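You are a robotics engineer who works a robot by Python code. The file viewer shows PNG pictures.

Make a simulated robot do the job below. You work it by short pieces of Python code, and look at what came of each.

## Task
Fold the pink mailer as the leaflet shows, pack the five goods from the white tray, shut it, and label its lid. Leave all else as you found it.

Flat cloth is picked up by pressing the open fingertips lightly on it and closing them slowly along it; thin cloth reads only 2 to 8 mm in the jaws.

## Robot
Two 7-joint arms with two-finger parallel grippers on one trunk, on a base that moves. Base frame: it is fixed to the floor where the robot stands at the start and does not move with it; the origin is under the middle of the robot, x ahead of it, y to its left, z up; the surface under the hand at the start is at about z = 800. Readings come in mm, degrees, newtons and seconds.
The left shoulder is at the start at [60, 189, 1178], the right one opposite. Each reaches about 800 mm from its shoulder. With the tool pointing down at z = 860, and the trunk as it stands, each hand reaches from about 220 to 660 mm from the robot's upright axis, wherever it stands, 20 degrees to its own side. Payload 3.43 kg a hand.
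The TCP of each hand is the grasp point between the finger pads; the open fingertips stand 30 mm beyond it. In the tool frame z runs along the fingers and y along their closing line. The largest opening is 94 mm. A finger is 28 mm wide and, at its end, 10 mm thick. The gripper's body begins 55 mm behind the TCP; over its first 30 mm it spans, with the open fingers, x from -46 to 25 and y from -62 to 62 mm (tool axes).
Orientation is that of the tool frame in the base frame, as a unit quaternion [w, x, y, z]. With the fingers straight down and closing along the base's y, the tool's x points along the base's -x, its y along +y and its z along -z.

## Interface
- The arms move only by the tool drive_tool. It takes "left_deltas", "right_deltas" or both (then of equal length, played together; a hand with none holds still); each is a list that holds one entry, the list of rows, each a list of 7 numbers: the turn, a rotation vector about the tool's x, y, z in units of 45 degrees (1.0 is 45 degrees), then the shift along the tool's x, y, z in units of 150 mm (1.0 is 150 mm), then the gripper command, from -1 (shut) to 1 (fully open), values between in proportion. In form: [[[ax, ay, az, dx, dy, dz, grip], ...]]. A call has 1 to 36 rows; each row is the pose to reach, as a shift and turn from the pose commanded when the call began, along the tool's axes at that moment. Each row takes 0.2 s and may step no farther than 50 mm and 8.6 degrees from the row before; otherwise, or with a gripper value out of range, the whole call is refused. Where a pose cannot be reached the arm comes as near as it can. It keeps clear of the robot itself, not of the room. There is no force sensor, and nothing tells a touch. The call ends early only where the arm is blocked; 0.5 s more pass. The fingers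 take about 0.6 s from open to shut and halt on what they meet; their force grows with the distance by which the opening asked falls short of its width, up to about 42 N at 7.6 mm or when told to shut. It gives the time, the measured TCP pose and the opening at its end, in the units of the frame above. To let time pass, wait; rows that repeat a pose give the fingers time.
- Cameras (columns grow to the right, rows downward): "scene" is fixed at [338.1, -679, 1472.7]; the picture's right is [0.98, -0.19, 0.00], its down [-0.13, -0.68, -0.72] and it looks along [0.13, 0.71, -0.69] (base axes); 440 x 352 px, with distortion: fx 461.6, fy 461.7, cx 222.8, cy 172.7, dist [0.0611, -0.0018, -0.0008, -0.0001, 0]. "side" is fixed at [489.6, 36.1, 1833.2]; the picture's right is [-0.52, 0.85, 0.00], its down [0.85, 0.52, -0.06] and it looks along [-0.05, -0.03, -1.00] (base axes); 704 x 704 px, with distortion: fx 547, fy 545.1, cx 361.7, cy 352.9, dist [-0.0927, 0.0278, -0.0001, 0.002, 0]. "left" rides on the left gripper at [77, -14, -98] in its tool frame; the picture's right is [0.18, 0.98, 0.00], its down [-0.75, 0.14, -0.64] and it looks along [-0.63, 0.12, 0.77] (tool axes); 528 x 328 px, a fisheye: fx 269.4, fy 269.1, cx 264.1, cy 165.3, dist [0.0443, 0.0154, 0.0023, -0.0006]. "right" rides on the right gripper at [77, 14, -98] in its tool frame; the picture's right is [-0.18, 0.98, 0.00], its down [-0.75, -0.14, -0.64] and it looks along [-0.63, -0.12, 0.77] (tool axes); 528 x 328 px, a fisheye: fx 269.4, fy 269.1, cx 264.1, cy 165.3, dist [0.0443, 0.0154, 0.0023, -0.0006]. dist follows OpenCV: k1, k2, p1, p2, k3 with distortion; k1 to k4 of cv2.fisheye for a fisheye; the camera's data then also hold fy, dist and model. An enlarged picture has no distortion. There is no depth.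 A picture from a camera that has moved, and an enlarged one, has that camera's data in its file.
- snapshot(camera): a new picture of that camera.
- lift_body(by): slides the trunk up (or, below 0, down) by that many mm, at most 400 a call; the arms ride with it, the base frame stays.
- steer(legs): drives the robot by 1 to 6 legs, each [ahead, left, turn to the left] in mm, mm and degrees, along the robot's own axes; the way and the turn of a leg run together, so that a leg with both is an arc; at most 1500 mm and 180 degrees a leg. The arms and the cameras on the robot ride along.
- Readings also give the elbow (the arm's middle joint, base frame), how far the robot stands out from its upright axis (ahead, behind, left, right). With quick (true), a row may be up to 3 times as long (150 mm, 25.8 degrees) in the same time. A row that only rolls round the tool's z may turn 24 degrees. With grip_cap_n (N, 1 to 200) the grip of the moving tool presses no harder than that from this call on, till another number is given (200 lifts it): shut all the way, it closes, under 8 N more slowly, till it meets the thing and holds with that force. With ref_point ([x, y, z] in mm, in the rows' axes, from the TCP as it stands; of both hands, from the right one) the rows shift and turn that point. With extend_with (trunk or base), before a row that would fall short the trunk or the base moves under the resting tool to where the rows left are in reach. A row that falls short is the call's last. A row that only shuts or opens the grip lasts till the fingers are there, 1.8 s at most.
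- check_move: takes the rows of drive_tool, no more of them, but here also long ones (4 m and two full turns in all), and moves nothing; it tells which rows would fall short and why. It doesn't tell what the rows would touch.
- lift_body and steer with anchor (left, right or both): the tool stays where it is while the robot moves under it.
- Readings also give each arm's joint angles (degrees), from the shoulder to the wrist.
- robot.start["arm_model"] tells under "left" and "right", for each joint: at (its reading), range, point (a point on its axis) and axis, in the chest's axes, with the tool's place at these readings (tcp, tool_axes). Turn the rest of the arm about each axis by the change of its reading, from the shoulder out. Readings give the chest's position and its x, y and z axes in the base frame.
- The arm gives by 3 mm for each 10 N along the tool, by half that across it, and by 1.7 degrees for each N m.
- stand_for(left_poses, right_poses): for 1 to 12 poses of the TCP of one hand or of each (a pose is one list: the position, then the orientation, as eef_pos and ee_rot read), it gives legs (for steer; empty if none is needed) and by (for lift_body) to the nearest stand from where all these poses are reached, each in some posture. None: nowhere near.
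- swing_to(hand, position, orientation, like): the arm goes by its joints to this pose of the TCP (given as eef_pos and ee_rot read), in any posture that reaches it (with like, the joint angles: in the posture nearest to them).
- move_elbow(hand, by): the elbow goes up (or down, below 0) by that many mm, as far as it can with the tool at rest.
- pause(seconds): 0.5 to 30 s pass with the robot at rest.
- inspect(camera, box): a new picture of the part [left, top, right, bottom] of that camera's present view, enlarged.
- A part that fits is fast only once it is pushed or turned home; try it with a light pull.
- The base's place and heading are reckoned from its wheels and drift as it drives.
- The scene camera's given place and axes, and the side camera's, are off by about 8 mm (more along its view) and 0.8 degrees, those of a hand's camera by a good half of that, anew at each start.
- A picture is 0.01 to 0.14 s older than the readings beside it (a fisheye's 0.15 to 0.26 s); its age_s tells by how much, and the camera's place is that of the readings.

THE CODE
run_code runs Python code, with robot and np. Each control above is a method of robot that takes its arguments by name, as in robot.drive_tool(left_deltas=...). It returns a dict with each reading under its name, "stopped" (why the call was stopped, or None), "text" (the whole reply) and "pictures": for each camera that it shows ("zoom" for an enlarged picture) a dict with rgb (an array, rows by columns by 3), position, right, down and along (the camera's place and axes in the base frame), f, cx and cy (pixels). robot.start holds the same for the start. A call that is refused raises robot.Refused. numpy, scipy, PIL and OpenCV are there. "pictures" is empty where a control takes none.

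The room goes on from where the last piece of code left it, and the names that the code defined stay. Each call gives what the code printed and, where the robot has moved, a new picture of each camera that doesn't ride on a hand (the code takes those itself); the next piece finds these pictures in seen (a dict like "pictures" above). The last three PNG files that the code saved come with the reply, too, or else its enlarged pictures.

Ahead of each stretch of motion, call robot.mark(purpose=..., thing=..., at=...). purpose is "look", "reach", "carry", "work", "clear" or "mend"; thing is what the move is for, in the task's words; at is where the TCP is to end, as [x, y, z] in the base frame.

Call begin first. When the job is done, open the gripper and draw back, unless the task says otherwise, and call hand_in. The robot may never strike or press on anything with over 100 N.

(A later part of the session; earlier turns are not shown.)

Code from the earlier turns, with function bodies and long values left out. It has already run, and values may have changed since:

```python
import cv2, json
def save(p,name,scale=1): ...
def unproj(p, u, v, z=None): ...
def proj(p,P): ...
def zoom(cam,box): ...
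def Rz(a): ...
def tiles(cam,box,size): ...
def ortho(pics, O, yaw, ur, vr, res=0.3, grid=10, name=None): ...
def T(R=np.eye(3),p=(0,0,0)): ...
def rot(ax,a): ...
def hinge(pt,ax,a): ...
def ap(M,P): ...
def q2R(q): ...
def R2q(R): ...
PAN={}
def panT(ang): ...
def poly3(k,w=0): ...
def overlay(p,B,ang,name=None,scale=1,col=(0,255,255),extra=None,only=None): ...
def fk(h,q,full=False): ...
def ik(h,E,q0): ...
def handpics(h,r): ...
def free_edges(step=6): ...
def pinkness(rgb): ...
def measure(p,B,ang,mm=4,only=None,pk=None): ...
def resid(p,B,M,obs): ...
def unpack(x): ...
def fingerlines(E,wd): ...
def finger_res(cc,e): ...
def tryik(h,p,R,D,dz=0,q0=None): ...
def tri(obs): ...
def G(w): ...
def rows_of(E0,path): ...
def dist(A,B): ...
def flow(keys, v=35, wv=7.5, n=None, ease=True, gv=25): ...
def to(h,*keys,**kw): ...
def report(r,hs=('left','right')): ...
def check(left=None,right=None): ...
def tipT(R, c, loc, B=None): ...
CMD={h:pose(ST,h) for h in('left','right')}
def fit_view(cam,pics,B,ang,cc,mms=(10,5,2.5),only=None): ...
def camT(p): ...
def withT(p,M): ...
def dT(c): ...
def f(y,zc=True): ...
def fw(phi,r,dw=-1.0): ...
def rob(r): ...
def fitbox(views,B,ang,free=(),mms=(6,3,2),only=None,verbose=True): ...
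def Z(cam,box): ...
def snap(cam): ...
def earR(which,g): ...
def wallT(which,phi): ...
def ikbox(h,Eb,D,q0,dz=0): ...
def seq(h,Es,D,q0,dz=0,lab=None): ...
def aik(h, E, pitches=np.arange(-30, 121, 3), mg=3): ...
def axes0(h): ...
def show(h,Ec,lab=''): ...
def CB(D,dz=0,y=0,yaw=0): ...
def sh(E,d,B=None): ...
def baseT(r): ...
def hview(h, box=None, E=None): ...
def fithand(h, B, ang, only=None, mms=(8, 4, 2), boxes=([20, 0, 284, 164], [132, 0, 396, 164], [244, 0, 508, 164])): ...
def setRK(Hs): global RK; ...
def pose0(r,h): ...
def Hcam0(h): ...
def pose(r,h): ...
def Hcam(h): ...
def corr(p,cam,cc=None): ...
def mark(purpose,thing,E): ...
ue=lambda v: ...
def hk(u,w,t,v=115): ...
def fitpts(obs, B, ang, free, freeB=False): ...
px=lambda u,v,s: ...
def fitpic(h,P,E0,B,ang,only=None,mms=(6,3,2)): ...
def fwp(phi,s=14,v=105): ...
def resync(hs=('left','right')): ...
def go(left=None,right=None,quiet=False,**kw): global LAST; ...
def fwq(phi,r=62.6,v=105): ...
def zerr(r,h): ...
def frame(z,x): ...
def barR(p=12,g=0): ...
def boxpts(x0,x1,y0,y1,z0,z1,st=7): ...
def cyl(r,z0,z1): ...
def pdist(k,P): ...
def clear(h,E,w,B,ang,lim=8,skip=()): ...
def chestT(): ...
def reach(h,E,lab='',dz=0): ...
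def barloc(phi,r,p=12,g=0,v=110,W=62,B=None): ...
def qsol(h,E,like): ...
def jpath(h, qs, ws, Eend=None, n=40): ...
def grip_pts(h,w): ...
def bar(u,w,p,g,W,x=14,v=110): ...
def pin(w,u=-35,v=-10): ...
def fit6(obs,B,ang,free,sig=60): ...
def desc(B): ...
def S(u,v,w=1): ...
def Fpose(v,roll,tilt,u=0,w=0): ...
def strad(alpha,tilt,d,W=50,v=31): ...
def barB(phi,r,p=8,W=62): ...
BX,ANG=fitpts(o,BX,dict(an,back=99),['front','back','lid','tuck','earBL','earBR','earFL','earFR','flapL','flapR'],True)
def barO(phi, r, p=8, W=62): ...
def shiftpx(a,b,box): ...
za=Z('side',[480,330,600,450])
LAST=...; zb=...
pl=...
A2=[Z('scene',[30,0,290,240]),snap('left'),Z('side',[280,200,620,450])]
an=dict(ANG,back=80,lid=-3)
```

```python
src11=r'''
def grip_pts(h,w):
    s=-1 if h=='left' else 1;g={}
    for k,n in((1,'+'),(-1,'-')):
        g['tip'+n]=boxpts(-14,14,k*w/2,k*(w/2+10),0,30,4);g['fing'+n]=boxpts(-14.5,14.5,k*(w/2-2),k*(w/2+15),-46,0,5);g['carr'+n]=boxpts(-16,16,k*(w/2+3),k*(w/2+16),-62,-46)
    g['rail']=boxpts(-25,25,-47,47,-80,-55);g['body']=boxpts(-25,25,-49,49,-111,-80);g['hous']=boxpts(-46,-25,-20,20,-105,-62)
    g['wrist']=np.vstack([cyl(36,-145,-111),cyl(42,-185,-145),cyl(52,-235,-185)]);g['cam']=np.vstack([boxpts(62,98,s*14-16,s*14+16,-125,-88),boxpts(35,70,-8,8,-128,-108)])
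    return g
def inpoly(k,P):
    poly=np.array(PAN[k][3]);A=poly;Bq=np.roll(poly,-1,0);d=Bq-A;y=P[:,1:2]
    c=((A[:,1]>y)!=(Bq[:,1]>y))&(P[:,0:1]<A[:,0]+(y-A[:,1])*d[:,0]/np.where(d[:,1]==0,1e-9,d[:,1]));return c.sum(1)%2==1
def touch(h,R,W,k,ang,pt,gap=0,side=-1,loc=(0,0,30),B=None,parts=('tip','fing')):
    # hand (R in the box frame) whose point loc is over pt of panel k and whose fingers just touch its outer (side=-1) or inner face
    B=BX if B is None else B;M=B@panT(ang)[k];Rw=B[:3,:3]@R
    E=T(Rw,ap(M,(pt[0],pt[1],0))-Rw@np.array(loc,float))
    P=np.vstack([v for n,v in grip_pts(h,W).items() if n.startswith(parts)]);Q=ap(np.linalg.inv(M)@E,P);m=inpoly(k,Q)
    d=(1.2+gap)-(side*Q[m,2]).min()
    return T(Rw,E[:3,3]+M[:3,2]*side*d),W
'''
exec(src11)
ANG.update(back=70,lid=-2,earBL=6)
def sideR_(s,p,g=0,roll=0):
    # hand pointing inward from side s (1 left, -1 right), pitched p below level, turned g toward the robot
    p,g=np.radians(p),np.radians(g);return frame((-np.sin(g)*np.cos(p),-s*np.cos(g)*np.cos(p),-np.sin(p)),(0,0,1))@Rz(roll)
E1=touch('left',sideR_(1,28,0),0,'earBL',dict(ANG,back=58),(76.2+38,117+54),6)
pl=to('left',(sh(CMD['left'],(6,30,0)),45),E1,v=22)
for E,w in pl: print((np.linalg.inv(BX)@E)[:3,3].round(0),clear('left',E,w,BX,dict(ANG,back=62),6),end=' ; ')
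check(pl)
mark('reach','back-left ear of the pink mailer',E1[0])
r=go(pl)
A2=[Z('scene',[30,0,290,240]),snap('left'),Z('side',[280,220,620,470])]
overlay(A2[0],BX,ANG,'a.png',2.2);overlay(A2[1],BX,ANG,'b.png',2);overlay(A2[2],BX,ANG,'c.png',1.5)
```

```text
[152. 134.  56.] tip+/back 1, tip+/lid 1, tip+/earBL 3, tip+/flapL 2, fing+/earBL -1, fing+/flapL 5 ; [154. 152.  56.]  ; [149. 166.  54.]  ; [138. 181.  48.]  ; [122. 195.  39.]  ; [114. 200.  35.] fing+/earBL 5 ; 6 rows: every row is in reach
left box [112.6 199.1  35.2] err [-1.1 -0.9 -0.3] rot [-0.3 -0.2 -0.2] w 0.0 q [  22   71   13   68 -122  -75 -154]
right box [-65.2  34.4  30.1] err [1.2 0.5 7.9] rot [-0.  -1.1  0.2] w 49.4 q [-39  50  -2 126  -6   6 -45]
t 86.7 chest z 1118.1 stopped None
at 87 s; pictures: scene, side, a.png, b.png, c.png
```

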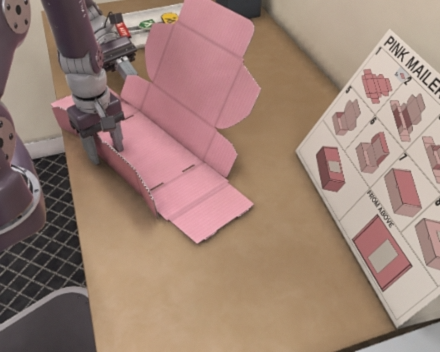

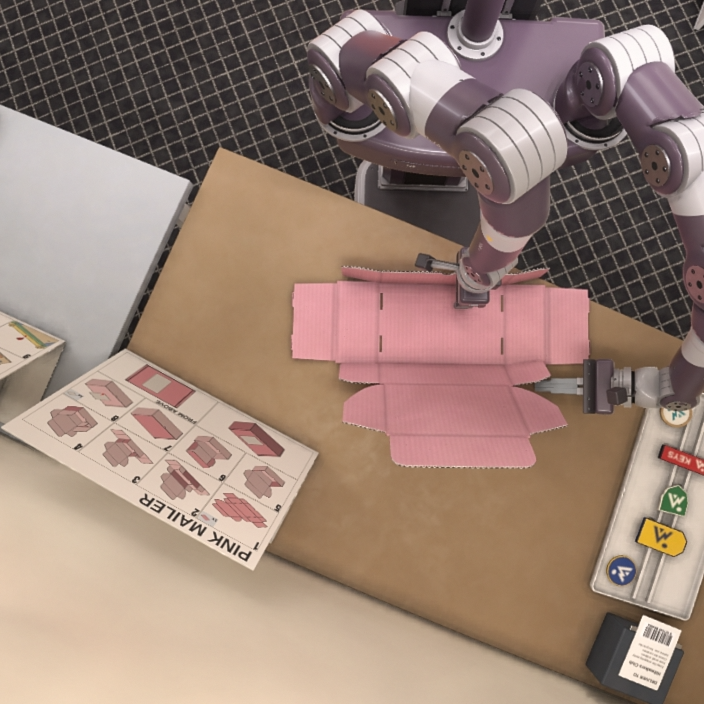

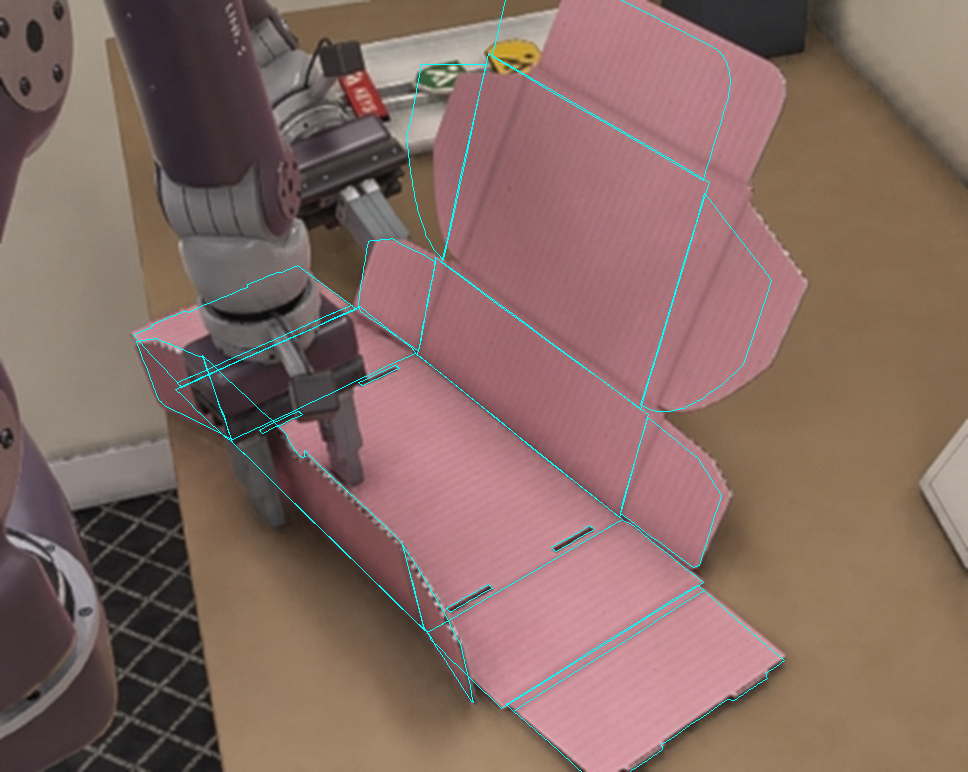

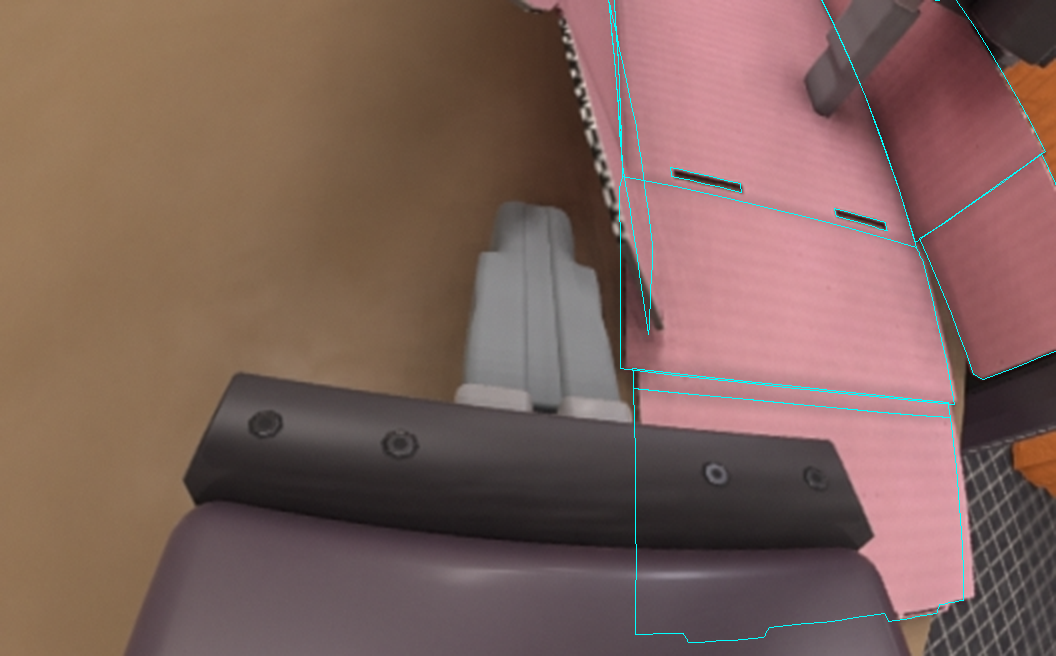

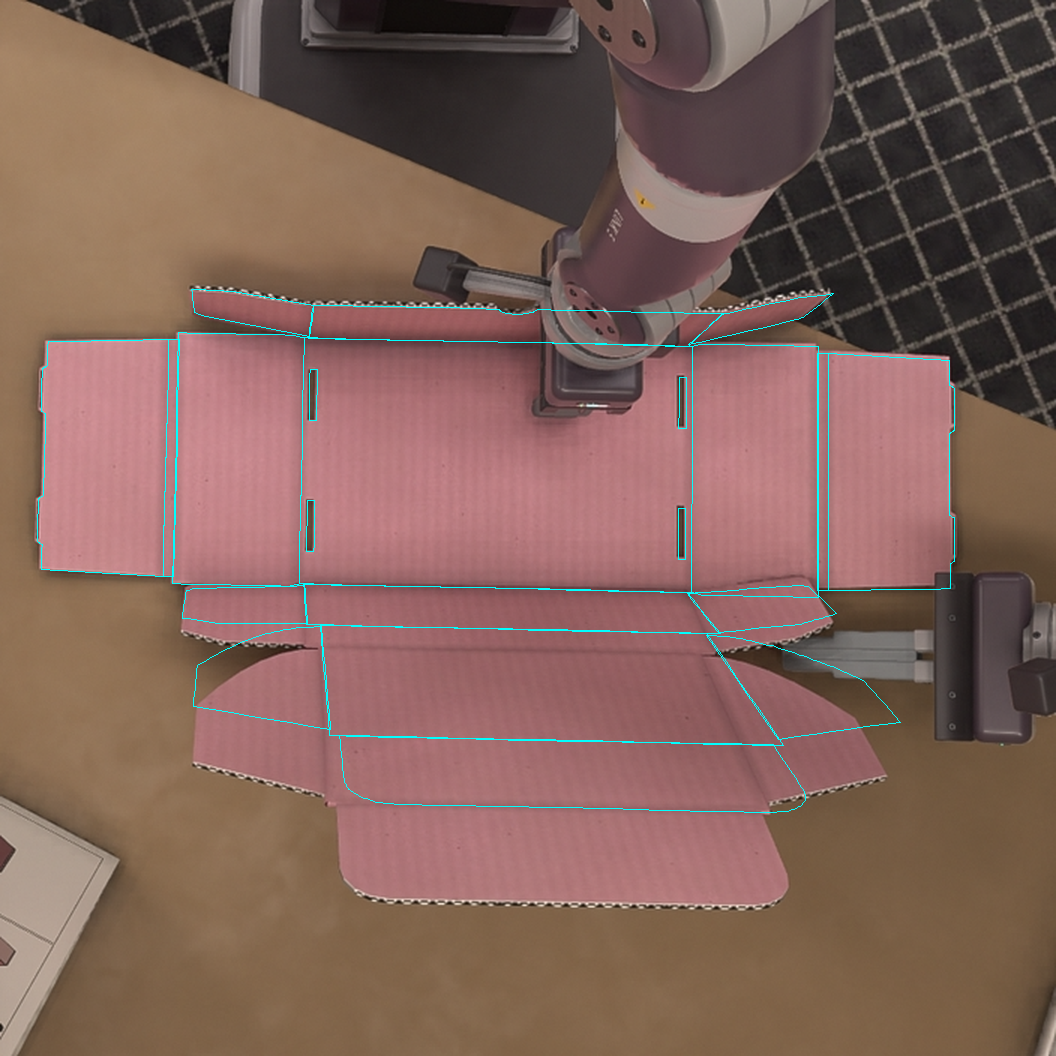

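```python
ANG.update(back=59,lid=-2.5,earBL=9)
def earB_pose(h,s,psi,B0=59,hh=28,r=55,p=30,gap=0,flex=1):
    bb=B0+flex*(6*np.sin(np.radians(2*psi)) if psi<90 else -9*(psi-90)/60);k='earB'+('L' if s>0 else 'R')
    an=dict(ANG,back=bb);an[k]=psi
    return touch(h,sideR_(s,p,np.interp(psi,[70,140],[0,-20])),0,k,an,(76.2+hh,s*(117+r)),gap),an
ps=[10,22,36,50,65,80,95,110,124,136,145,150]
pl=[]
for a in ps:
    e,an=earB_pose('left',1,a);pl.append(e);print(a,(np.linalg.inv(BX)@e[0])[:3,3].round(0),clear('left',e[0],0,BX,an,6))
pl=flow([(CMD['left'],0)]+pl,v=15,wv=7)
check(pl)
mark('work','back-left ear of the pink mailer',pl[-1][0])
r=go(pl)
A1=[Z('scene',[80,40,200,160]),snap('left'),Z('side',[430,290,590,430])]
overlay(A1[0],BX,an,'a.png',2.2);overlay(A1[1],BX,an,'b.png',2);overlay(A1[2],BX,an,'c.png',1.5)
```

```text
10 [ 98. 200.  35.] tip+/earBL 0, fing+/earBL 4
22 [ 85. 200.  42.] tip+/earBL 0
36 [ 71. 197.  48.] tip+/earBL 0
50 [ 59. 190.  54.] tip+/earBL 0
65 [ 49. 179.  60.] tip+/earBL 0, tip-/earBL 4
80 [ 43. 163.  65.] tip+/earBL 0, tip-/earBL 2
95 [ 40. 146.  68.] tip+/earBL 0, tip-/earBL 1
110 [ 42. 130.  68.] tip+/earBL 1, tip-/earBL 0
124 [ 46. 116.  66.] tip+/earBL 2, tip-/earBL 0
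136 [ 52. 105.  63.] tip+/earBL 3, tip-/earBL 0
145 [ 57. 100.  60.] tip+/earBL 4, tip-/earBL 0
150 [59. 97. 58.] tip+/earBL 5, tip-/earBL 0
13 rows: every row is in reach
left box [58.4 96.  57.9] err [-0.8 -1.4 -0.5] rot [-0.1  0.  -0.4] w 0.0 q [  10   38   46   89  -85  -59 -172]
right box [-65.2  34.5  30.1] err [1.2 0.6 7.9] rot [-0.  -1.1  0.1] w 49.4 q [-39  51  -4 127  -6   6 -45]
t 89.6 chest z 1118.1 stopped None
at 90 s; pictures: scene, side, a.png, b.png, c.png
```

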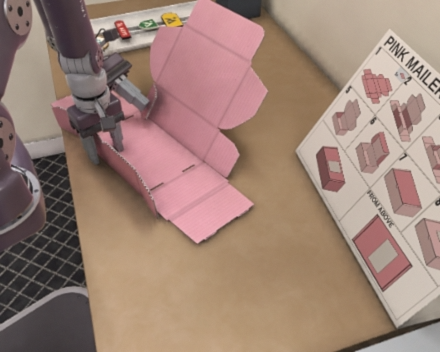

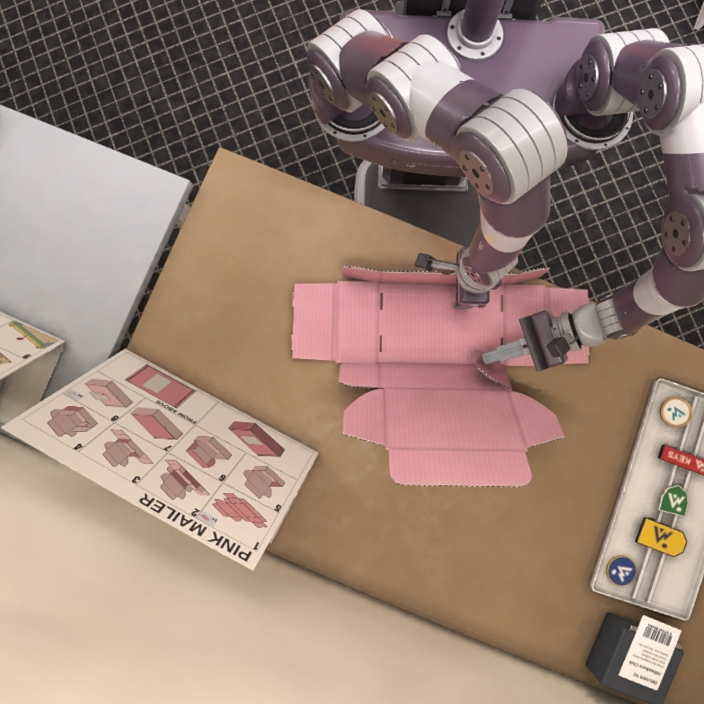

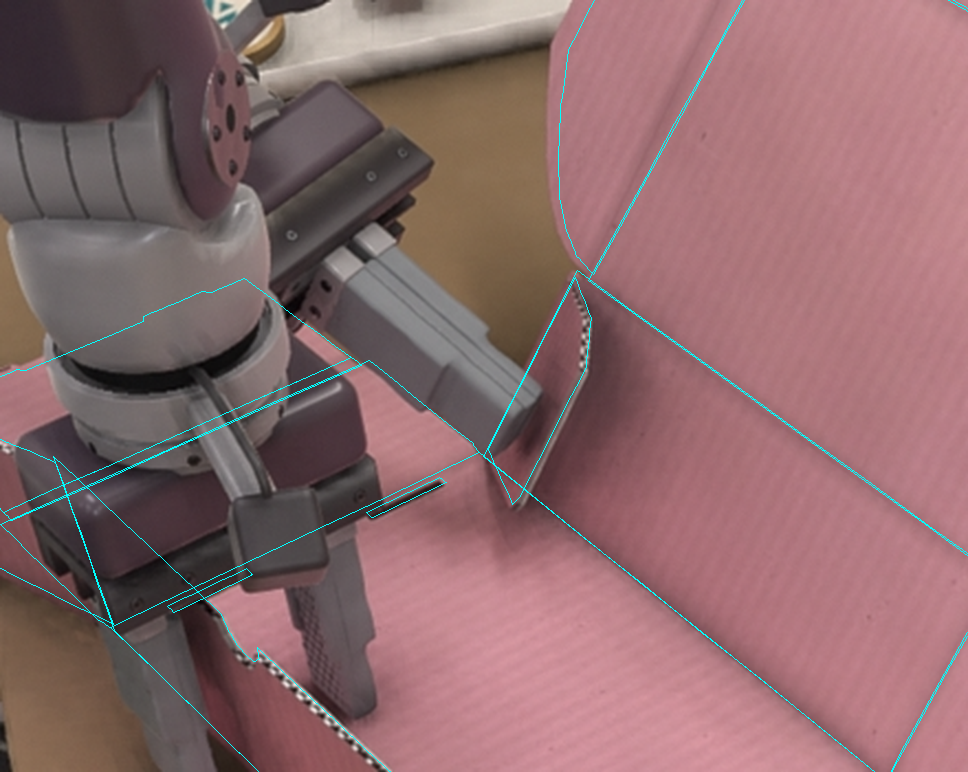

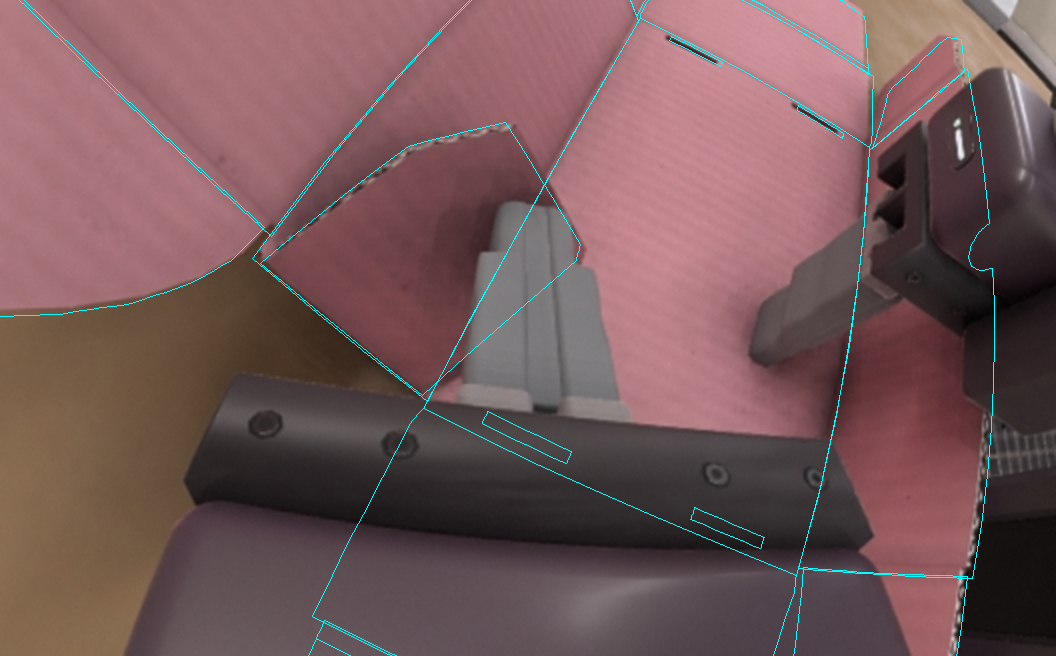

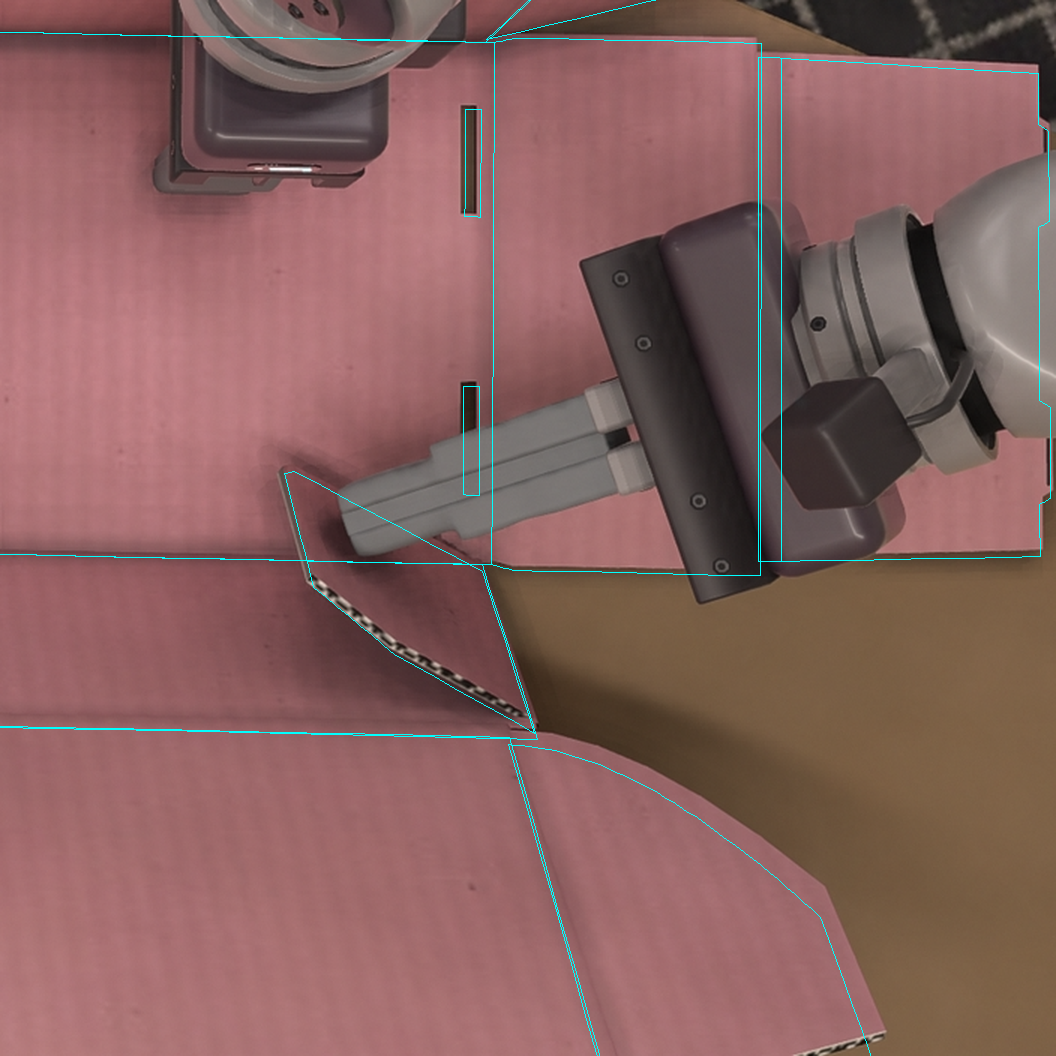

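```python
import inspect as _i
names=['to','flow','go','check','report','resync','mark','tipT','sh','touch','earB_pose','jpath','qsol','aik','show','reach','clear','grip_pts','overlay','fitbox','fitpts','Z','snap','save','zoom','panT','wallT','S','sideR_','barR','frame','T','rot','hinge','ap','dT','pose','Hcam','proj','unproj','tri','px','fithand','ortho','tiles']
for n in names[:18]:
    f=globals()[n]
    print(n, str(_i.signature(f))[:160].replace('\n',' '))
import dis
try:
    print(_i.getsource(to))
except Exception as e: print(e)
a=Z('scene',[100,40,400,280]); save(a,'a.png')
b=Z('side',[260,130,560,430]); save(b,'b.png')
c=snap('left'); save(c,'c.png',2)
```

```text
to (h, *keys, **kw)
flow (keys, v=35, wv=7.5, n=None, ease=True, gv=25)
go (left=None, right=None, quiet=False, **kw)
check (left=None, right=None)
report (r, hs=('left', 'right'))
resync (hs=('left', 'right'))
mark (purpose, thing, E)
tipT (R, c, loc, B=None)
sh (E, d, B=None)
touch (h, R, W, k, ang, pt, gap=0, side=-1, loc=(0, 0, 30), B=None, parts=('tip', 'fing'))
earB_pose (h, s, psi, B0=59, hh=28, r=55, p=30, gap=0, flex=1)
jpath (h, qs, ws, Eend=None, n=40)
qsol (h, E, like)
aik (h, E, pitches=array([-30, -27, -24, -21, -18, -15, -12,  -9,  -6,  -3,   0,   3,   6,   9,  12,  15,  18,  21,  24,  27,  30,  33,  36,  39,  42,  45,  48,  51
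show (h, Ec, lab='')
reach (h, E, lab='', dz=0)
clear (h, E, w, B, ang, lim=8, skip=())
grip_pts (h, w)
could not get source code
at 90 s; pictures: a.png, b.png, c.png
```

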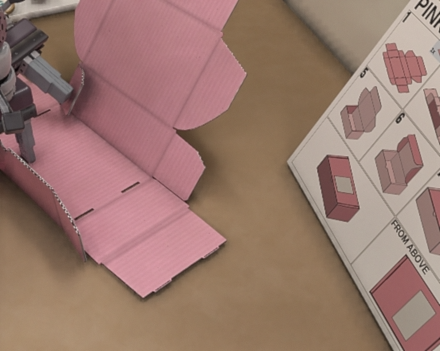

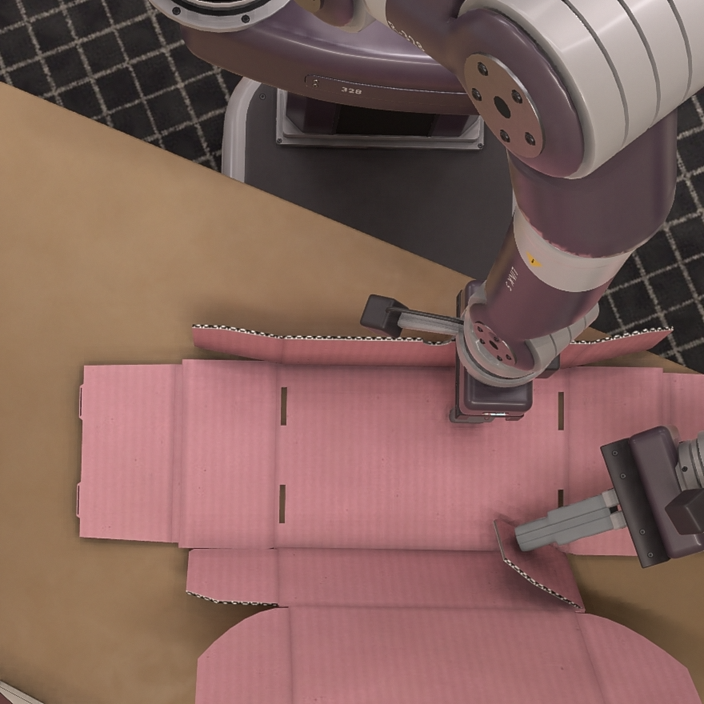

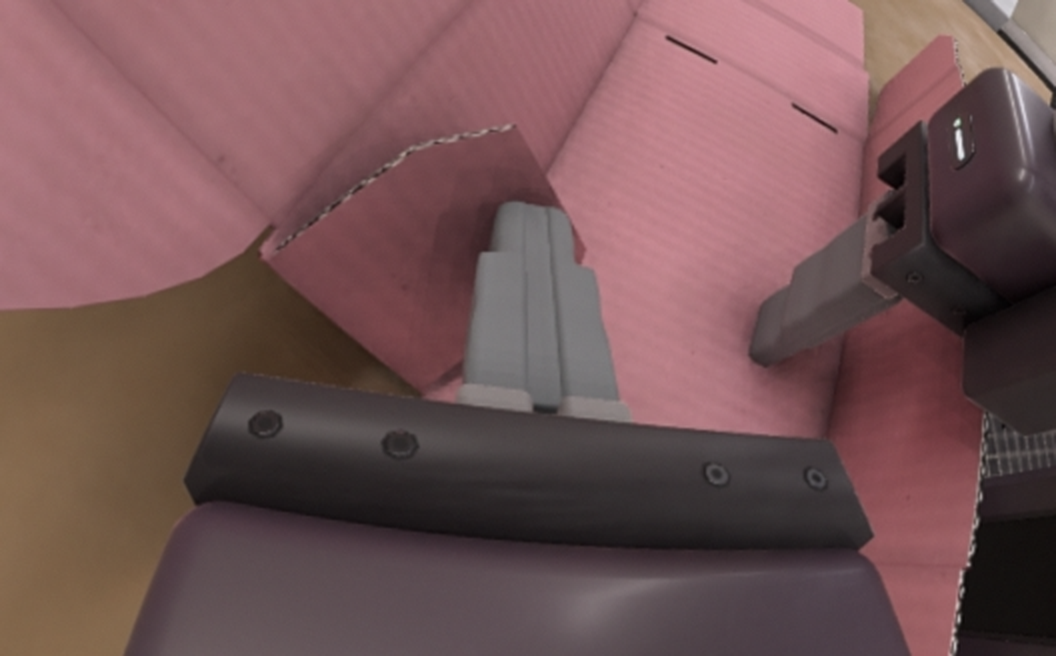

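```python
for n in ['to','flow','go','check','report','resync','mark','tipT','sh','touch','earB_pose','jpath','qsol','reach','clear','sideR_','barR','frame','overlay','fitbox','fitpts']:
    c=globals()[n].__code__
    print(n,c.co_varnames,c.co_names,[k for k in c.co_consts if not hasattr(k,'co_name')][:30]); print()
A=dict(ANG,earBL=150,back=51)
overlay(b,BX,A,'b.png'); overlay(a,BX,A,'a.png',2); overlay(snap('left'),BX,A,'c.png',2)
```

```text
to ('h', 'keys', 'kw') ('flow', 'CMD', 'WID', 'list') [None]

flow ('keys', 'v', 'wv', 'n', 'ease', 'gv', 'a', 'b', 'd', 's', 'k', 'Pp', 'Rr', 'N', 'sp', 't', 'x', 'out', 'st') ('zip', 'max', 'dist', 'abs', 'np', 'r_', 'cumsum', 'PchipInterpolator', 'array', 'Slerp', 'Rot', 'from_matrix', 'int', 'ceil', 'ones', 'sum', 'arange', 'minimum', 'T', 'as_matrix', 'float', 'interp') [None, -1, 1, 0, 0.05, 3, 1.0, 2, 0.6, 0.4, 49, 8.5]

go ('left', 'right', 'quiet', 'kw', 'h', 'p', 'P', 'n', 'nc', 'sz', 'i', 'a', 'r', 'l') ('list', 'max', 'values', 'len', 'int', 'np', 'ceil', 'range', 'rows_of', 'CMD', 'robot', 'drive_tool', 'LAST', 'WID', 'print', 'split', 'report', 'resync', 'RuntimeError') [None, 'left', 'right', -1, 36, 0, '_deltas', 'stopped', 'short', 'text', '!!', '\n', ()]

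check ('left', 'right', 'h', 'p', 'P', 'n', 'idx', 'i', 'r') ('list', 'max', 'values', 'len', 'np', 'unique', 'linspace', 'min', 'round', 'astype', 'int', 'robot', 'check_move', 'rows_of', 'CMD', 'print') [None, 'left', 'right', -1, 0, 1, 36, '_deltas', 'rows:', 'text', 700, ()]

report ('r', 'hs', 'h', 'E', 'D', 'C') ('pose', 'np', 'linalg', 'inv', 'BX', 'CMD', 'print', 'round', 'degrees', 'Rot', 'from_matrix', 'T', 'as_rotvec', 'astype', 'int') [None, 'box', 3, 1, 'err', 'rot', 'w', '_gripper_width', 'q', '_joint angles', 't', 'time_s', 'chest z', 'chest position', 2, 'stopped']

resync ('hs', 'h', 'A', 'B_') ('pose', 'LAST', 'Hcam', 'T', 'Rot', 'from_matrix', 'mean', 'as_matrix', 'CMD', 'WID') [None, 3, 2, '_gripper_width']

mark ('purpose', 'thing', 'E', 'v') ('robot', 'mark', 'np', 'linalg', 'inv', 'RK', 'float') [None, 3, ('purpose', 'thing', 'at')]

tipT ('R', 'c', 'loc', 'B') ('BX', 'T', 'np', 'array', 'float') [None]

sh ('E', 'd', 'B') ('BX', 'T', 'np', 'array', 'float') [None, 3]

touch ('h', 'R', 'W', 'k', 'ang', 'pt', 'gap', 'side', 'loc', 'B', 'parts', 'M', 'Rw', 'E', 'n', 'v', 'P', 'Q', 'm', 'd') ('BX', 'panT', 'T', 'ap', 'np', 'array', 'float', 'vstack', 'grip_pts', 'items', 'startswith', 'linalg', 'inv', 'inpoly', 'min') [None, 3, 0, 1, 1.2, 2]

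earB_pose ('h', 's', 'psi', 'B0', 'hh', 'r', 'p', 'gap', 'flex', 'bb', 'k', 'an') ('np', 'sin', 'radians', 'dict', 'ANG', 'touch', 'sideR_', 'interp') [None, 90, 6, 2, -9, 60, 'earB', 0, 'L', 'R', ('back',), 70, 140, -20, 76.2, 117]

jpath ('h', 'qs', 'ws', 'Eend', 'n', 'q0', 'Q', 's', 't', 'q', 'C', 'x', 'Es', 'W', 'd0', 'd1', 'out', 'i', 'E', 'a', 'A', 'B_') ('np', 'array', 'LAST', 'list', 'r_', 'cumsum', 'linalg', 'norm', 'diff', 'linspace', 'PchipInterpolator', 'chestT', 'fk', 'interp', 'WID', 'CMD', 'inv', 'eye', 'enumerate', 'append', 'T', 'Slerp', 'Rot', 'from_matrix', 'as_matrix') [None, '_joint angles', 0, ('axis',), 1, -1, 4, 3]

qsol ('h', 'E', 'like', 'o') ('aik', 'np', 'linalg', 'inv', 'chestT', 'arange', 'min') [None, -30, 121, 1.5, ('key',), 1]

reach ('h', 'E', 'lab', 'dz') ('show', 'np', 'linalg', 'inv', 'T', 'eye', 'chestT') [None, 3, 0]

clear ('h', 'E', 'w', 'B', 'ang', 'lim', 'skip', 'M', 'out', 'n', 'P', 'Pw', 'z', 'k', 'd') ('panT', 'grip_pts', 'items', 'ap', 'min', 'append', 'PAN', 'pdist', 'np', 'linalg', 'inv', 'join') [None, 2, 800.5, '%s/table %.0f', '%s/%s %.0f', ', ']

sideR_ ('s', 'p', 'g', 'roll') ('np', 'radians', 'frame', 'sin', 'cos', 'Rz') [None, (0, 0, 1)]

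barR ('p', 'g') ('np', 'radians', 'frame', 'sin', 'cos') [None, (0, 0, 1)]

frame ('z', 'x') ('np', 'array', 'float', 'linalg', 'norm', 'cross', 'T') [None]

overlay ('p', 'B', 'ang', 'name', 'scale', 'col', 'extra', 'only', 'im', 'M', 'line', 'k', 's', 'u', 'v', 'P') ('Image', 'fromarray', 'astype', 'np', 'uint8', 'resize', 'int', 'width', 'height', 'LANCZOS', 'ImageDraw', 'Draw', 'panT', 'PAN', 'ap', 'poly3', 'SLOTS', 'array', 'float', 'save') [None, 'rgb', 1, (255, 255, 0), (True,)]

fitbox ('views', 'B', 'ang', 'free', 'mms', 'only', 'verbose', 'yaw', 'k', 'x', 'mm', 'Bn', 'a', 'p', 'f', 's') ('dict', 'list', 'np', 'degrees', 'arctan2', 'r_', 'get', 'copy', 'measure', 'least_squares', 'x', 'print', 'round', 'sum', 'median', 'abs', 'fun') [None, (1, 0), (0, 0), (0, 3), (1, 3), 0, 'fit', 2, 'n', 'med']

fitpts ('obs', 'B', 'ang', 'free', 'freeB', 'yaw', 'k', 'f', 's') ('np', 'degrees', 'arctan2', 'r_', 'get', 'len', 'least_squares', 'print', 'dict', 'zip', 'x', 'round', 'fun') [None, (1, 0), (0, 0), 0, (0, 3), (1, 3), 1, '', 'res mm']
at 90 s; pictures: b.png, a.png, c.png
```

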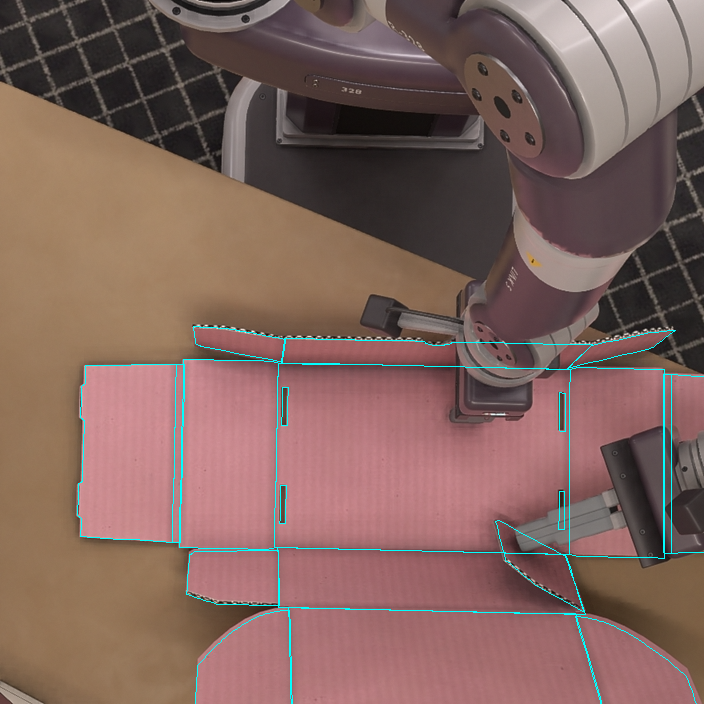

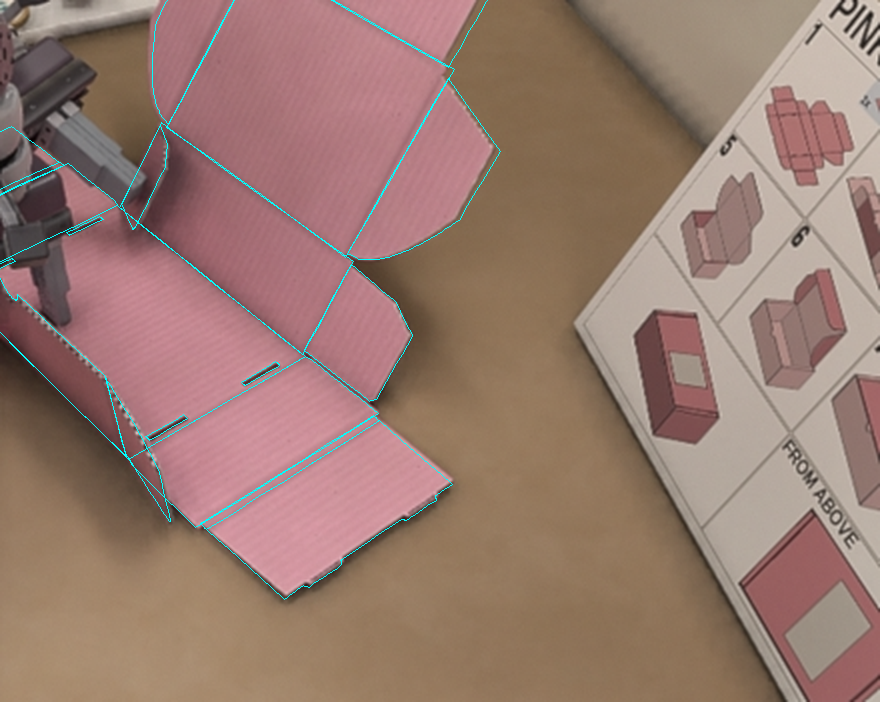

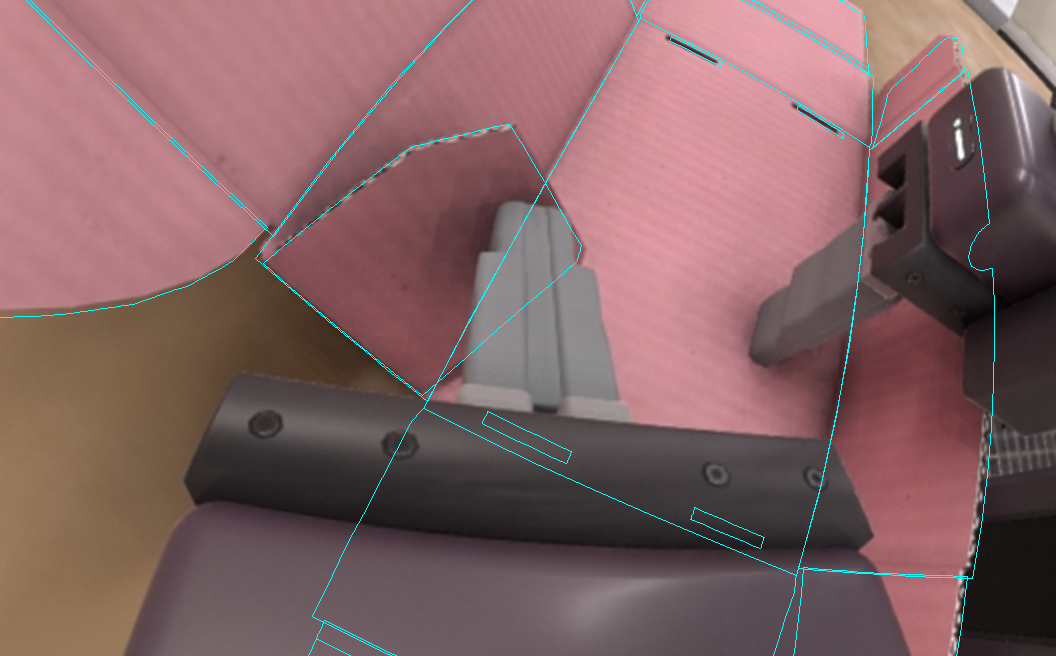

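```python
import dis
def decomp(f):
    s=[]
    for ins in dis.get_instructions(f):
        if ins.opname in('CACHE','RESUME','PRECALL','PUSH_NULL'): continue
        s.append(ins.argrepr if ins.argrepr else ins.opname[:7]+(str(ins.arg) if ins.arg is not None else ''))
    print(f.__name__,':',' '.join(s)[:1500]); print()
decomp(earB_pose); decomp(sideR_); decomp(touch); decomp(show); decomp(to); decomp(jpath)
Bi=np.linalg.inv(BX)
for psi in (0,70,150):
    (E,w),an=earB_pose('left',1,psi); print(psi,(Bi@E).round(2)[:3])
print((Bi@CMD['left']).round(2))
print(LAST.keys())
```

```text
earB_pose : B0, flex psi 90 bool(<) to L1 6 np sin + NULL|self np radians + NULL|self 2 psi * CALL1 CALL1 * to L2 -9 psi 90 - * 60 / * + bb 'earB' s 0 bool(>) to L3 'L' to L4 'R' + k dict + NULL ANG bb ('back',) CALL_KW2 an, psi an, k STORE_S touch + NULL h sideR_ + NULL s, p np interp + NULL|self psi 70 140 BUILD_L2 0 -20 BUILD_L2 CALL3 CALL3 0 k, an 76.2 hh + s 117 r + * BUILD_T2 gap CALL7 an BUILD_T2 RETURN_

sideR_ : np radians + NULL|self p CALL1 np radians + NULL|self g CALL1 g, p frame + NULL np sin + NULL|self g CALL1 UNARY_N np cos + NULL|self p CALL1 * s UNARY_N np cos + NULL|self g CALL1 * np cos + NULL|self p CALL1 * np sin + NULL|self p CALL1 UNARY_N BUILD_T3 (0, 0, 1) CALL2 Rz + NULL roll CALL1 @ RETURN_

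touch : B to L1 BX to L2 B B, B panT + NULL ang CALL1 k BINARY_ @ M, B None 3 BUILD_S2 None 3 BUILD_S2 BUILD_T2 BINARY_ R @ Rw T + NULL Rw ap + NULL M, pt 0 BINARY_ pt 1 BINARY_ 0 BUILD_T3 CALL2 Rw np array + NULL|self loc float CALL2 @ - CALL2 E np vstack + NULL|self grip_pts + NULL h, W CALL2 items + NULL|self CALL0 GET_ITE n v SWAP3 BUILD_L0 SWAP2 GET_ITE to L5 UNPACK_2 n, v n startswith + NULL|self parts CALL1 TO_BOOL to L4 to L3 v LIST_AP2 to L3 END_FOR POP_TOP SWAP3 v n CALL1 P ap + NULL np linalg inv + NULL|self M CALL1 E @ P CALL2 Q inpoly + NULL k Q CALL2 m 1.2 gap + side Q m 2 BUILD_T2 BINARY_ * min + NULL|self CALL0 - d T + NULL Rw, E None 3 BUILD_S2 3 BUILD_T2 BINARY_ M None 3 BUILD_S2 2 BUILD_T2 BINARY_ side * d * + CALL2 W BUILD_T2 RETURN_ SWAP2 POP_TOP SWAP3 v n RERAISE0

show : aik + NULL h, Ec CALL2 o '' t 'pos' o GET_ITE x SWAP2 BUILD_L0 SWAP2 GET_ITE to L3 x, x 1 BINARY_ 5 BINARY_ 0 bool(>=) to L2 to L1 x LIST_AP2 to L1 END_FOR POP_TOP SWAP2 x BUILD_T2 'neg7-' o GET_ITE x SWAP2 BUILD_L0 SWAP2 GET_ITE to L7 x, x 1 BINARY_ 5 BINARY_ 0 bool(<) to L5 to L4 x 1 BINARY_ 6 BINARY_ 0 bool(<) to L6 to L4 x LIST_AP2 to L4 END_FOR POP_TOP SWAP2 x BUILD_T2 'neg7+' o GET_ITE x SWAP2 BUILD_L0 SWAP2 GET_ITE to L11 x, x 1 BINARY_ 5 BINARY_ 0 bool(<) to L9 to L8 x 1 BINARY_ 6 BINARY_ 0 bool(>=) to L10 to L8 x LIST_AP2 to L8 END_FOR POP_TOP SWAP2 x BUILD_T2 BUILD_T3 GET_ITE to L14 UNPACK_2 nm, grp grp TO_BOOL to L13 to L12 t ' | %s p%d..%d %s>%s' nm, grp 0 BINARY_ 0 BINARY_ grp -1 BINARY_ 0 BINARY_ grp 0 BINARY_ 1 BINARY_ 4 None BINARY_ round + NULL|self CALL0 astype + NULL|self int CALL1 grp -1 BINARY_ 1 BINARY_ 4 None BINARY_ round + NULL|self CALL0 astype + NULL|self int CALL1 BUILD_T5 % += t to L12 END_FOR POP_TOP print + NULL '  ' lab, t COPY1 TO_BOOL to L15 POP_TOP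 'NONE' CALL3 POP_TOP None SWAP2 POP_TOP SWAP2 x RERAISE0 SWAP2 POP_TOP SWAP2 x RERAISE0 SWAP2 POP_TOP SWAP2 x RERAISE0

to : flow + NULL CMD h BINARY_ WID h BINARY_ BUILD_T2 BUILD_L1 list + NULL keys CALL1 + BUILD_T1 BUILD_M0 kw DICT_ME1 CALL_FU1 RETURN_

jpath : np array + NULL|self LAST h '_joint angles' + BINARY_ CALL1 q0 np array + NULL|self q0 BUILD_L1 list + NULL qs CALL1 + CALL1 Q np r_ 0 np cumsum + NULL|self np linalg norm + NULL|self np diff + NULL|self Q 0 ('axis',) CALL_KW2 1 ('axis',) CALL_KW2 CALL1 BUILD_T2 BINARY_ s np linspace + NULL|self 0 s -1 BINARY_ n CALL3 t PchipInterpolator + NULL s, Q CALL2 t CALL1 q chestT + NULL CALL0 C, q GET_ITE x SWAP2 BUILD_L0 SWAP2 GET_ITE to L2 x, C fk + NULL h, x CALL2 @ LIST_AP2 to L1 END_FOR POP_TOP Es x np interp + NULL|self t, s WID h BINARY_ BUILD_L1 list + NULL ws CALL1 + CALL3 W CMD h BINARY_ np linalg inv + NULL|self Es 0 BINARY_ CALL1 @ d0, Eend to L3 np eye + NULL|self 4 CALL1 to L4 Eend np linalg inv + NULL|self Es -1 BINARY_ CALL1 @ d1 BUILD_L0 out enumerate + NULL Es CALL1 GET_ITE to L6 UNPACK_2 i E i n 1 - / a d0 E @ d1 E @ B_ A out append + NULL|self T + NULL Slerp + NULL 0 1 BUILD_L2 Rot from_matrix + NULL|self A None 3 BUILD_S2 None 3 BUILD_S2 BUILD_T2 BINARY_ B_ None 3 BUILD_S2 None 3 BUILD_S2 BUILD_T2 BINARY_ BUILD_L2 CALL1 CALL2 a CALL1 as_matrix + NULL|self CALL0 A None 3 BUILD_S2 3 BUILD_T2 BINARY_ 1 a - * B_ None 3 BUILD_S2 3 BUILD_T2 BINARY_ a * + CALL2 W i BINARY_ BUILD_T2 CALL1 POP_TOP to L5 END_FOR POP_TOP out RETURN_ SWAP2 POP_TOP SWAP2 x RERAISE0

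0 [[  0.    -1.     0.   110.13]
 [ -0.5   -0.    -0.87 197.98]
 [  0.87   0.    -0.5   27.29]]
70 [[  0.    -1.     0.    46.78]
 [ -0.5   -0.    -0.87 173.69]
 [  0.87   0.    -0.5   61.57]]
150 [[ 0.17 -0.94  0.3  59.17]
 [-0.47 -0.34 -0.81 97.45]
 [ 0.87  0.   -0.5  58.4 ]]
[[ 0.17 -0.94  0.3  59.17]
 [-0.47 -0.34 -0.81 97.45]
 [ 0.87 -0.   -0.5  58.4 ]
 [ 0.    0.    0.    1.  ]]
dict_keys(['stopped', 'text', 'time_s', 'left_eef_pos', 'left_ee_rot', 'left_gripper_width', 'left_joint angles', 'left_elbow', 'right_eef_pos', 'right_ee_rot', 'right_gripper_width', 'right_joint angles', 'right_elbow', "left joints allow a turn about the tool's z of", 'trunk travel left (down, up)', 'robot x, y, heading', 'stands out', 'chest position', 'chest axes', 'pictures'])
at 90 s; pictures: none, as the robot has not moved
```

```python
def earF_pose(h,s,psi,F0=87,hh=26,r=55,p=30,gap=0,flex=1,roll=0,g0=0,g1=20):
    bb=F0+flex*(2.5*np.sin(np.radians(2*max(psi,0))) if psi<90 else -7*(psi-90)/60)
    k='earF'+('L' if s>0 else 'R')
    an=dict(ANG,front=bb); an[k]=psi
    return touch(h,sideR_(s,p,np.interp(psi,[70,140],[g0,g1]),roll),0,k,an,(-76.2-hh,s*(117+r)),gap),an
for roll in (0,-20,20):
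  print('roll',roll)
  for psi in (-15,30,70,110,150):
    (E,w),an=earF_pose('left',1,psi,roll=roll)
    reach('left',E,'%d %s'%(psi,(Bi@E)[:3,3].round()))
print(LAST['left_joint angles'],LAST["left joints allow a turn about the tool's z of"])
reach('left',CMD['left'],'now')
```

```text
roll 0
   -15 [-113.  190.   39.]  | neg7+ p-6..-6 [-120  -52  167]>[-120  -52  167]
   30 [-61. 197.  41.]  | neg7- p21..27 [-128  -68 -168]>[-130  -72 -163]
   70 [-29. 172.  42.]  | neg7- p21..30 [-122  -67 -167]>[-125  -72 -159]
   110 [-19. 132.  46.]  | neg7- p21..36 [-124  -67 -167]>[-128  -76 -154]
   150 [-35.  99.  47.]  | neg7- p21..36 [-126  -67 -167]>[-130  -77 -155]
roll -20
   -15 [-117.  189.   39.]  | pos p-9..-9 [61 51  3]>[61 51  3] | neg7- p0..18 [-124  -56 -167]>[-132  -67 -151]
   30 [-63. 199.  41.]  | neg7- p3..27 [-121  -58 -164]>[-130  -72 -143]
   70 [-29. 172.  42.]  | neg7- p6..30 [-115  -59 -161]>[-125  -72 -139]
   110 [-19. 133.  46.]  | neg7- p12..36 [-120  -62 -155]>[-128  -76 -134]
   150 [-38.  98.  47.]  | neg7- p12..36 [-122  -62 -155]>[-129  -77 -135]
roll 20
   -15 [-111.  191.   39.]  | neg7+ p-6..15 [-120  -53  147]>[-131  -65  167]
   30 [-58. 196.  41.]  | neg7+ p3..15 [-120  -58  156]>[-126  -64  167]
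   70 [-29. 172.  42.]  | neg7+ p6..15 [-115  -59  159]>[-120  -64  168]
   110 [-19. 131.  46.]  | neg7+ p12..15 [-120  -62  165]>[-121  -64  168]
   150 [-34. 100.  47.]  | neg7+ p12..15 [-122  -62  165]>[-124  -64  167]
[10.3, 37.8, 46.4, 88.7, -84.9, -59.1, -171.6] [0.0, -350.0]
   now  | neg7- p18..30 [ -87  -59 -168]>[ -94  -59 -154]
at 90 s; pictures: none, as the robot has not moved
```

```python
mark('work','back-left ear of the pink mailer',CMD['left'])
r=robot.pause(seconds=6)
keys=[earB_pose('left',1,p)[0] for p in (135,120,105)]+[earB_pose('left',1,90,flex=0,gap=2)[0]]
E=earB_pose('left',1,75,flex=0,gap=8)[0][0]
E=T(BX[:3,:3]@sideR_(1,30,0,-8),E[:3,3])
keys.append((E,0))
mark('clear','back-left ear of the pink mailer',E)
go(left=to('left',*keys,v=25))
b=Z('side',[300,200,540,440]); a=Z('scene',[60,40,300,232])
A=dict(ANG,earBL=88)
overlay(b,BX,A,'b.png'); overlay(a,BX,A,'a.png',2); overlay(snap('left'),BX,A,'c.png',2)
```

```text
left box [ 47.5 176.1  63.7] err [-1.3 -0.4 -0.1] rot [-0.3 -0.  -0.1] w 0.0 q [  22   48   34   79 -120  -69 -153]
right box [-65.1  34.5  30.1] err [1.3 0.6 7.9] rot [-0.  -1.1  0.1] w 49.7 q [-39  51  -4 127  -6   6 -45]
t 97.0 chest z 1118.2 stopped None
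at 97 s; pictures: scene, side, b.png, a.png, c.png
```

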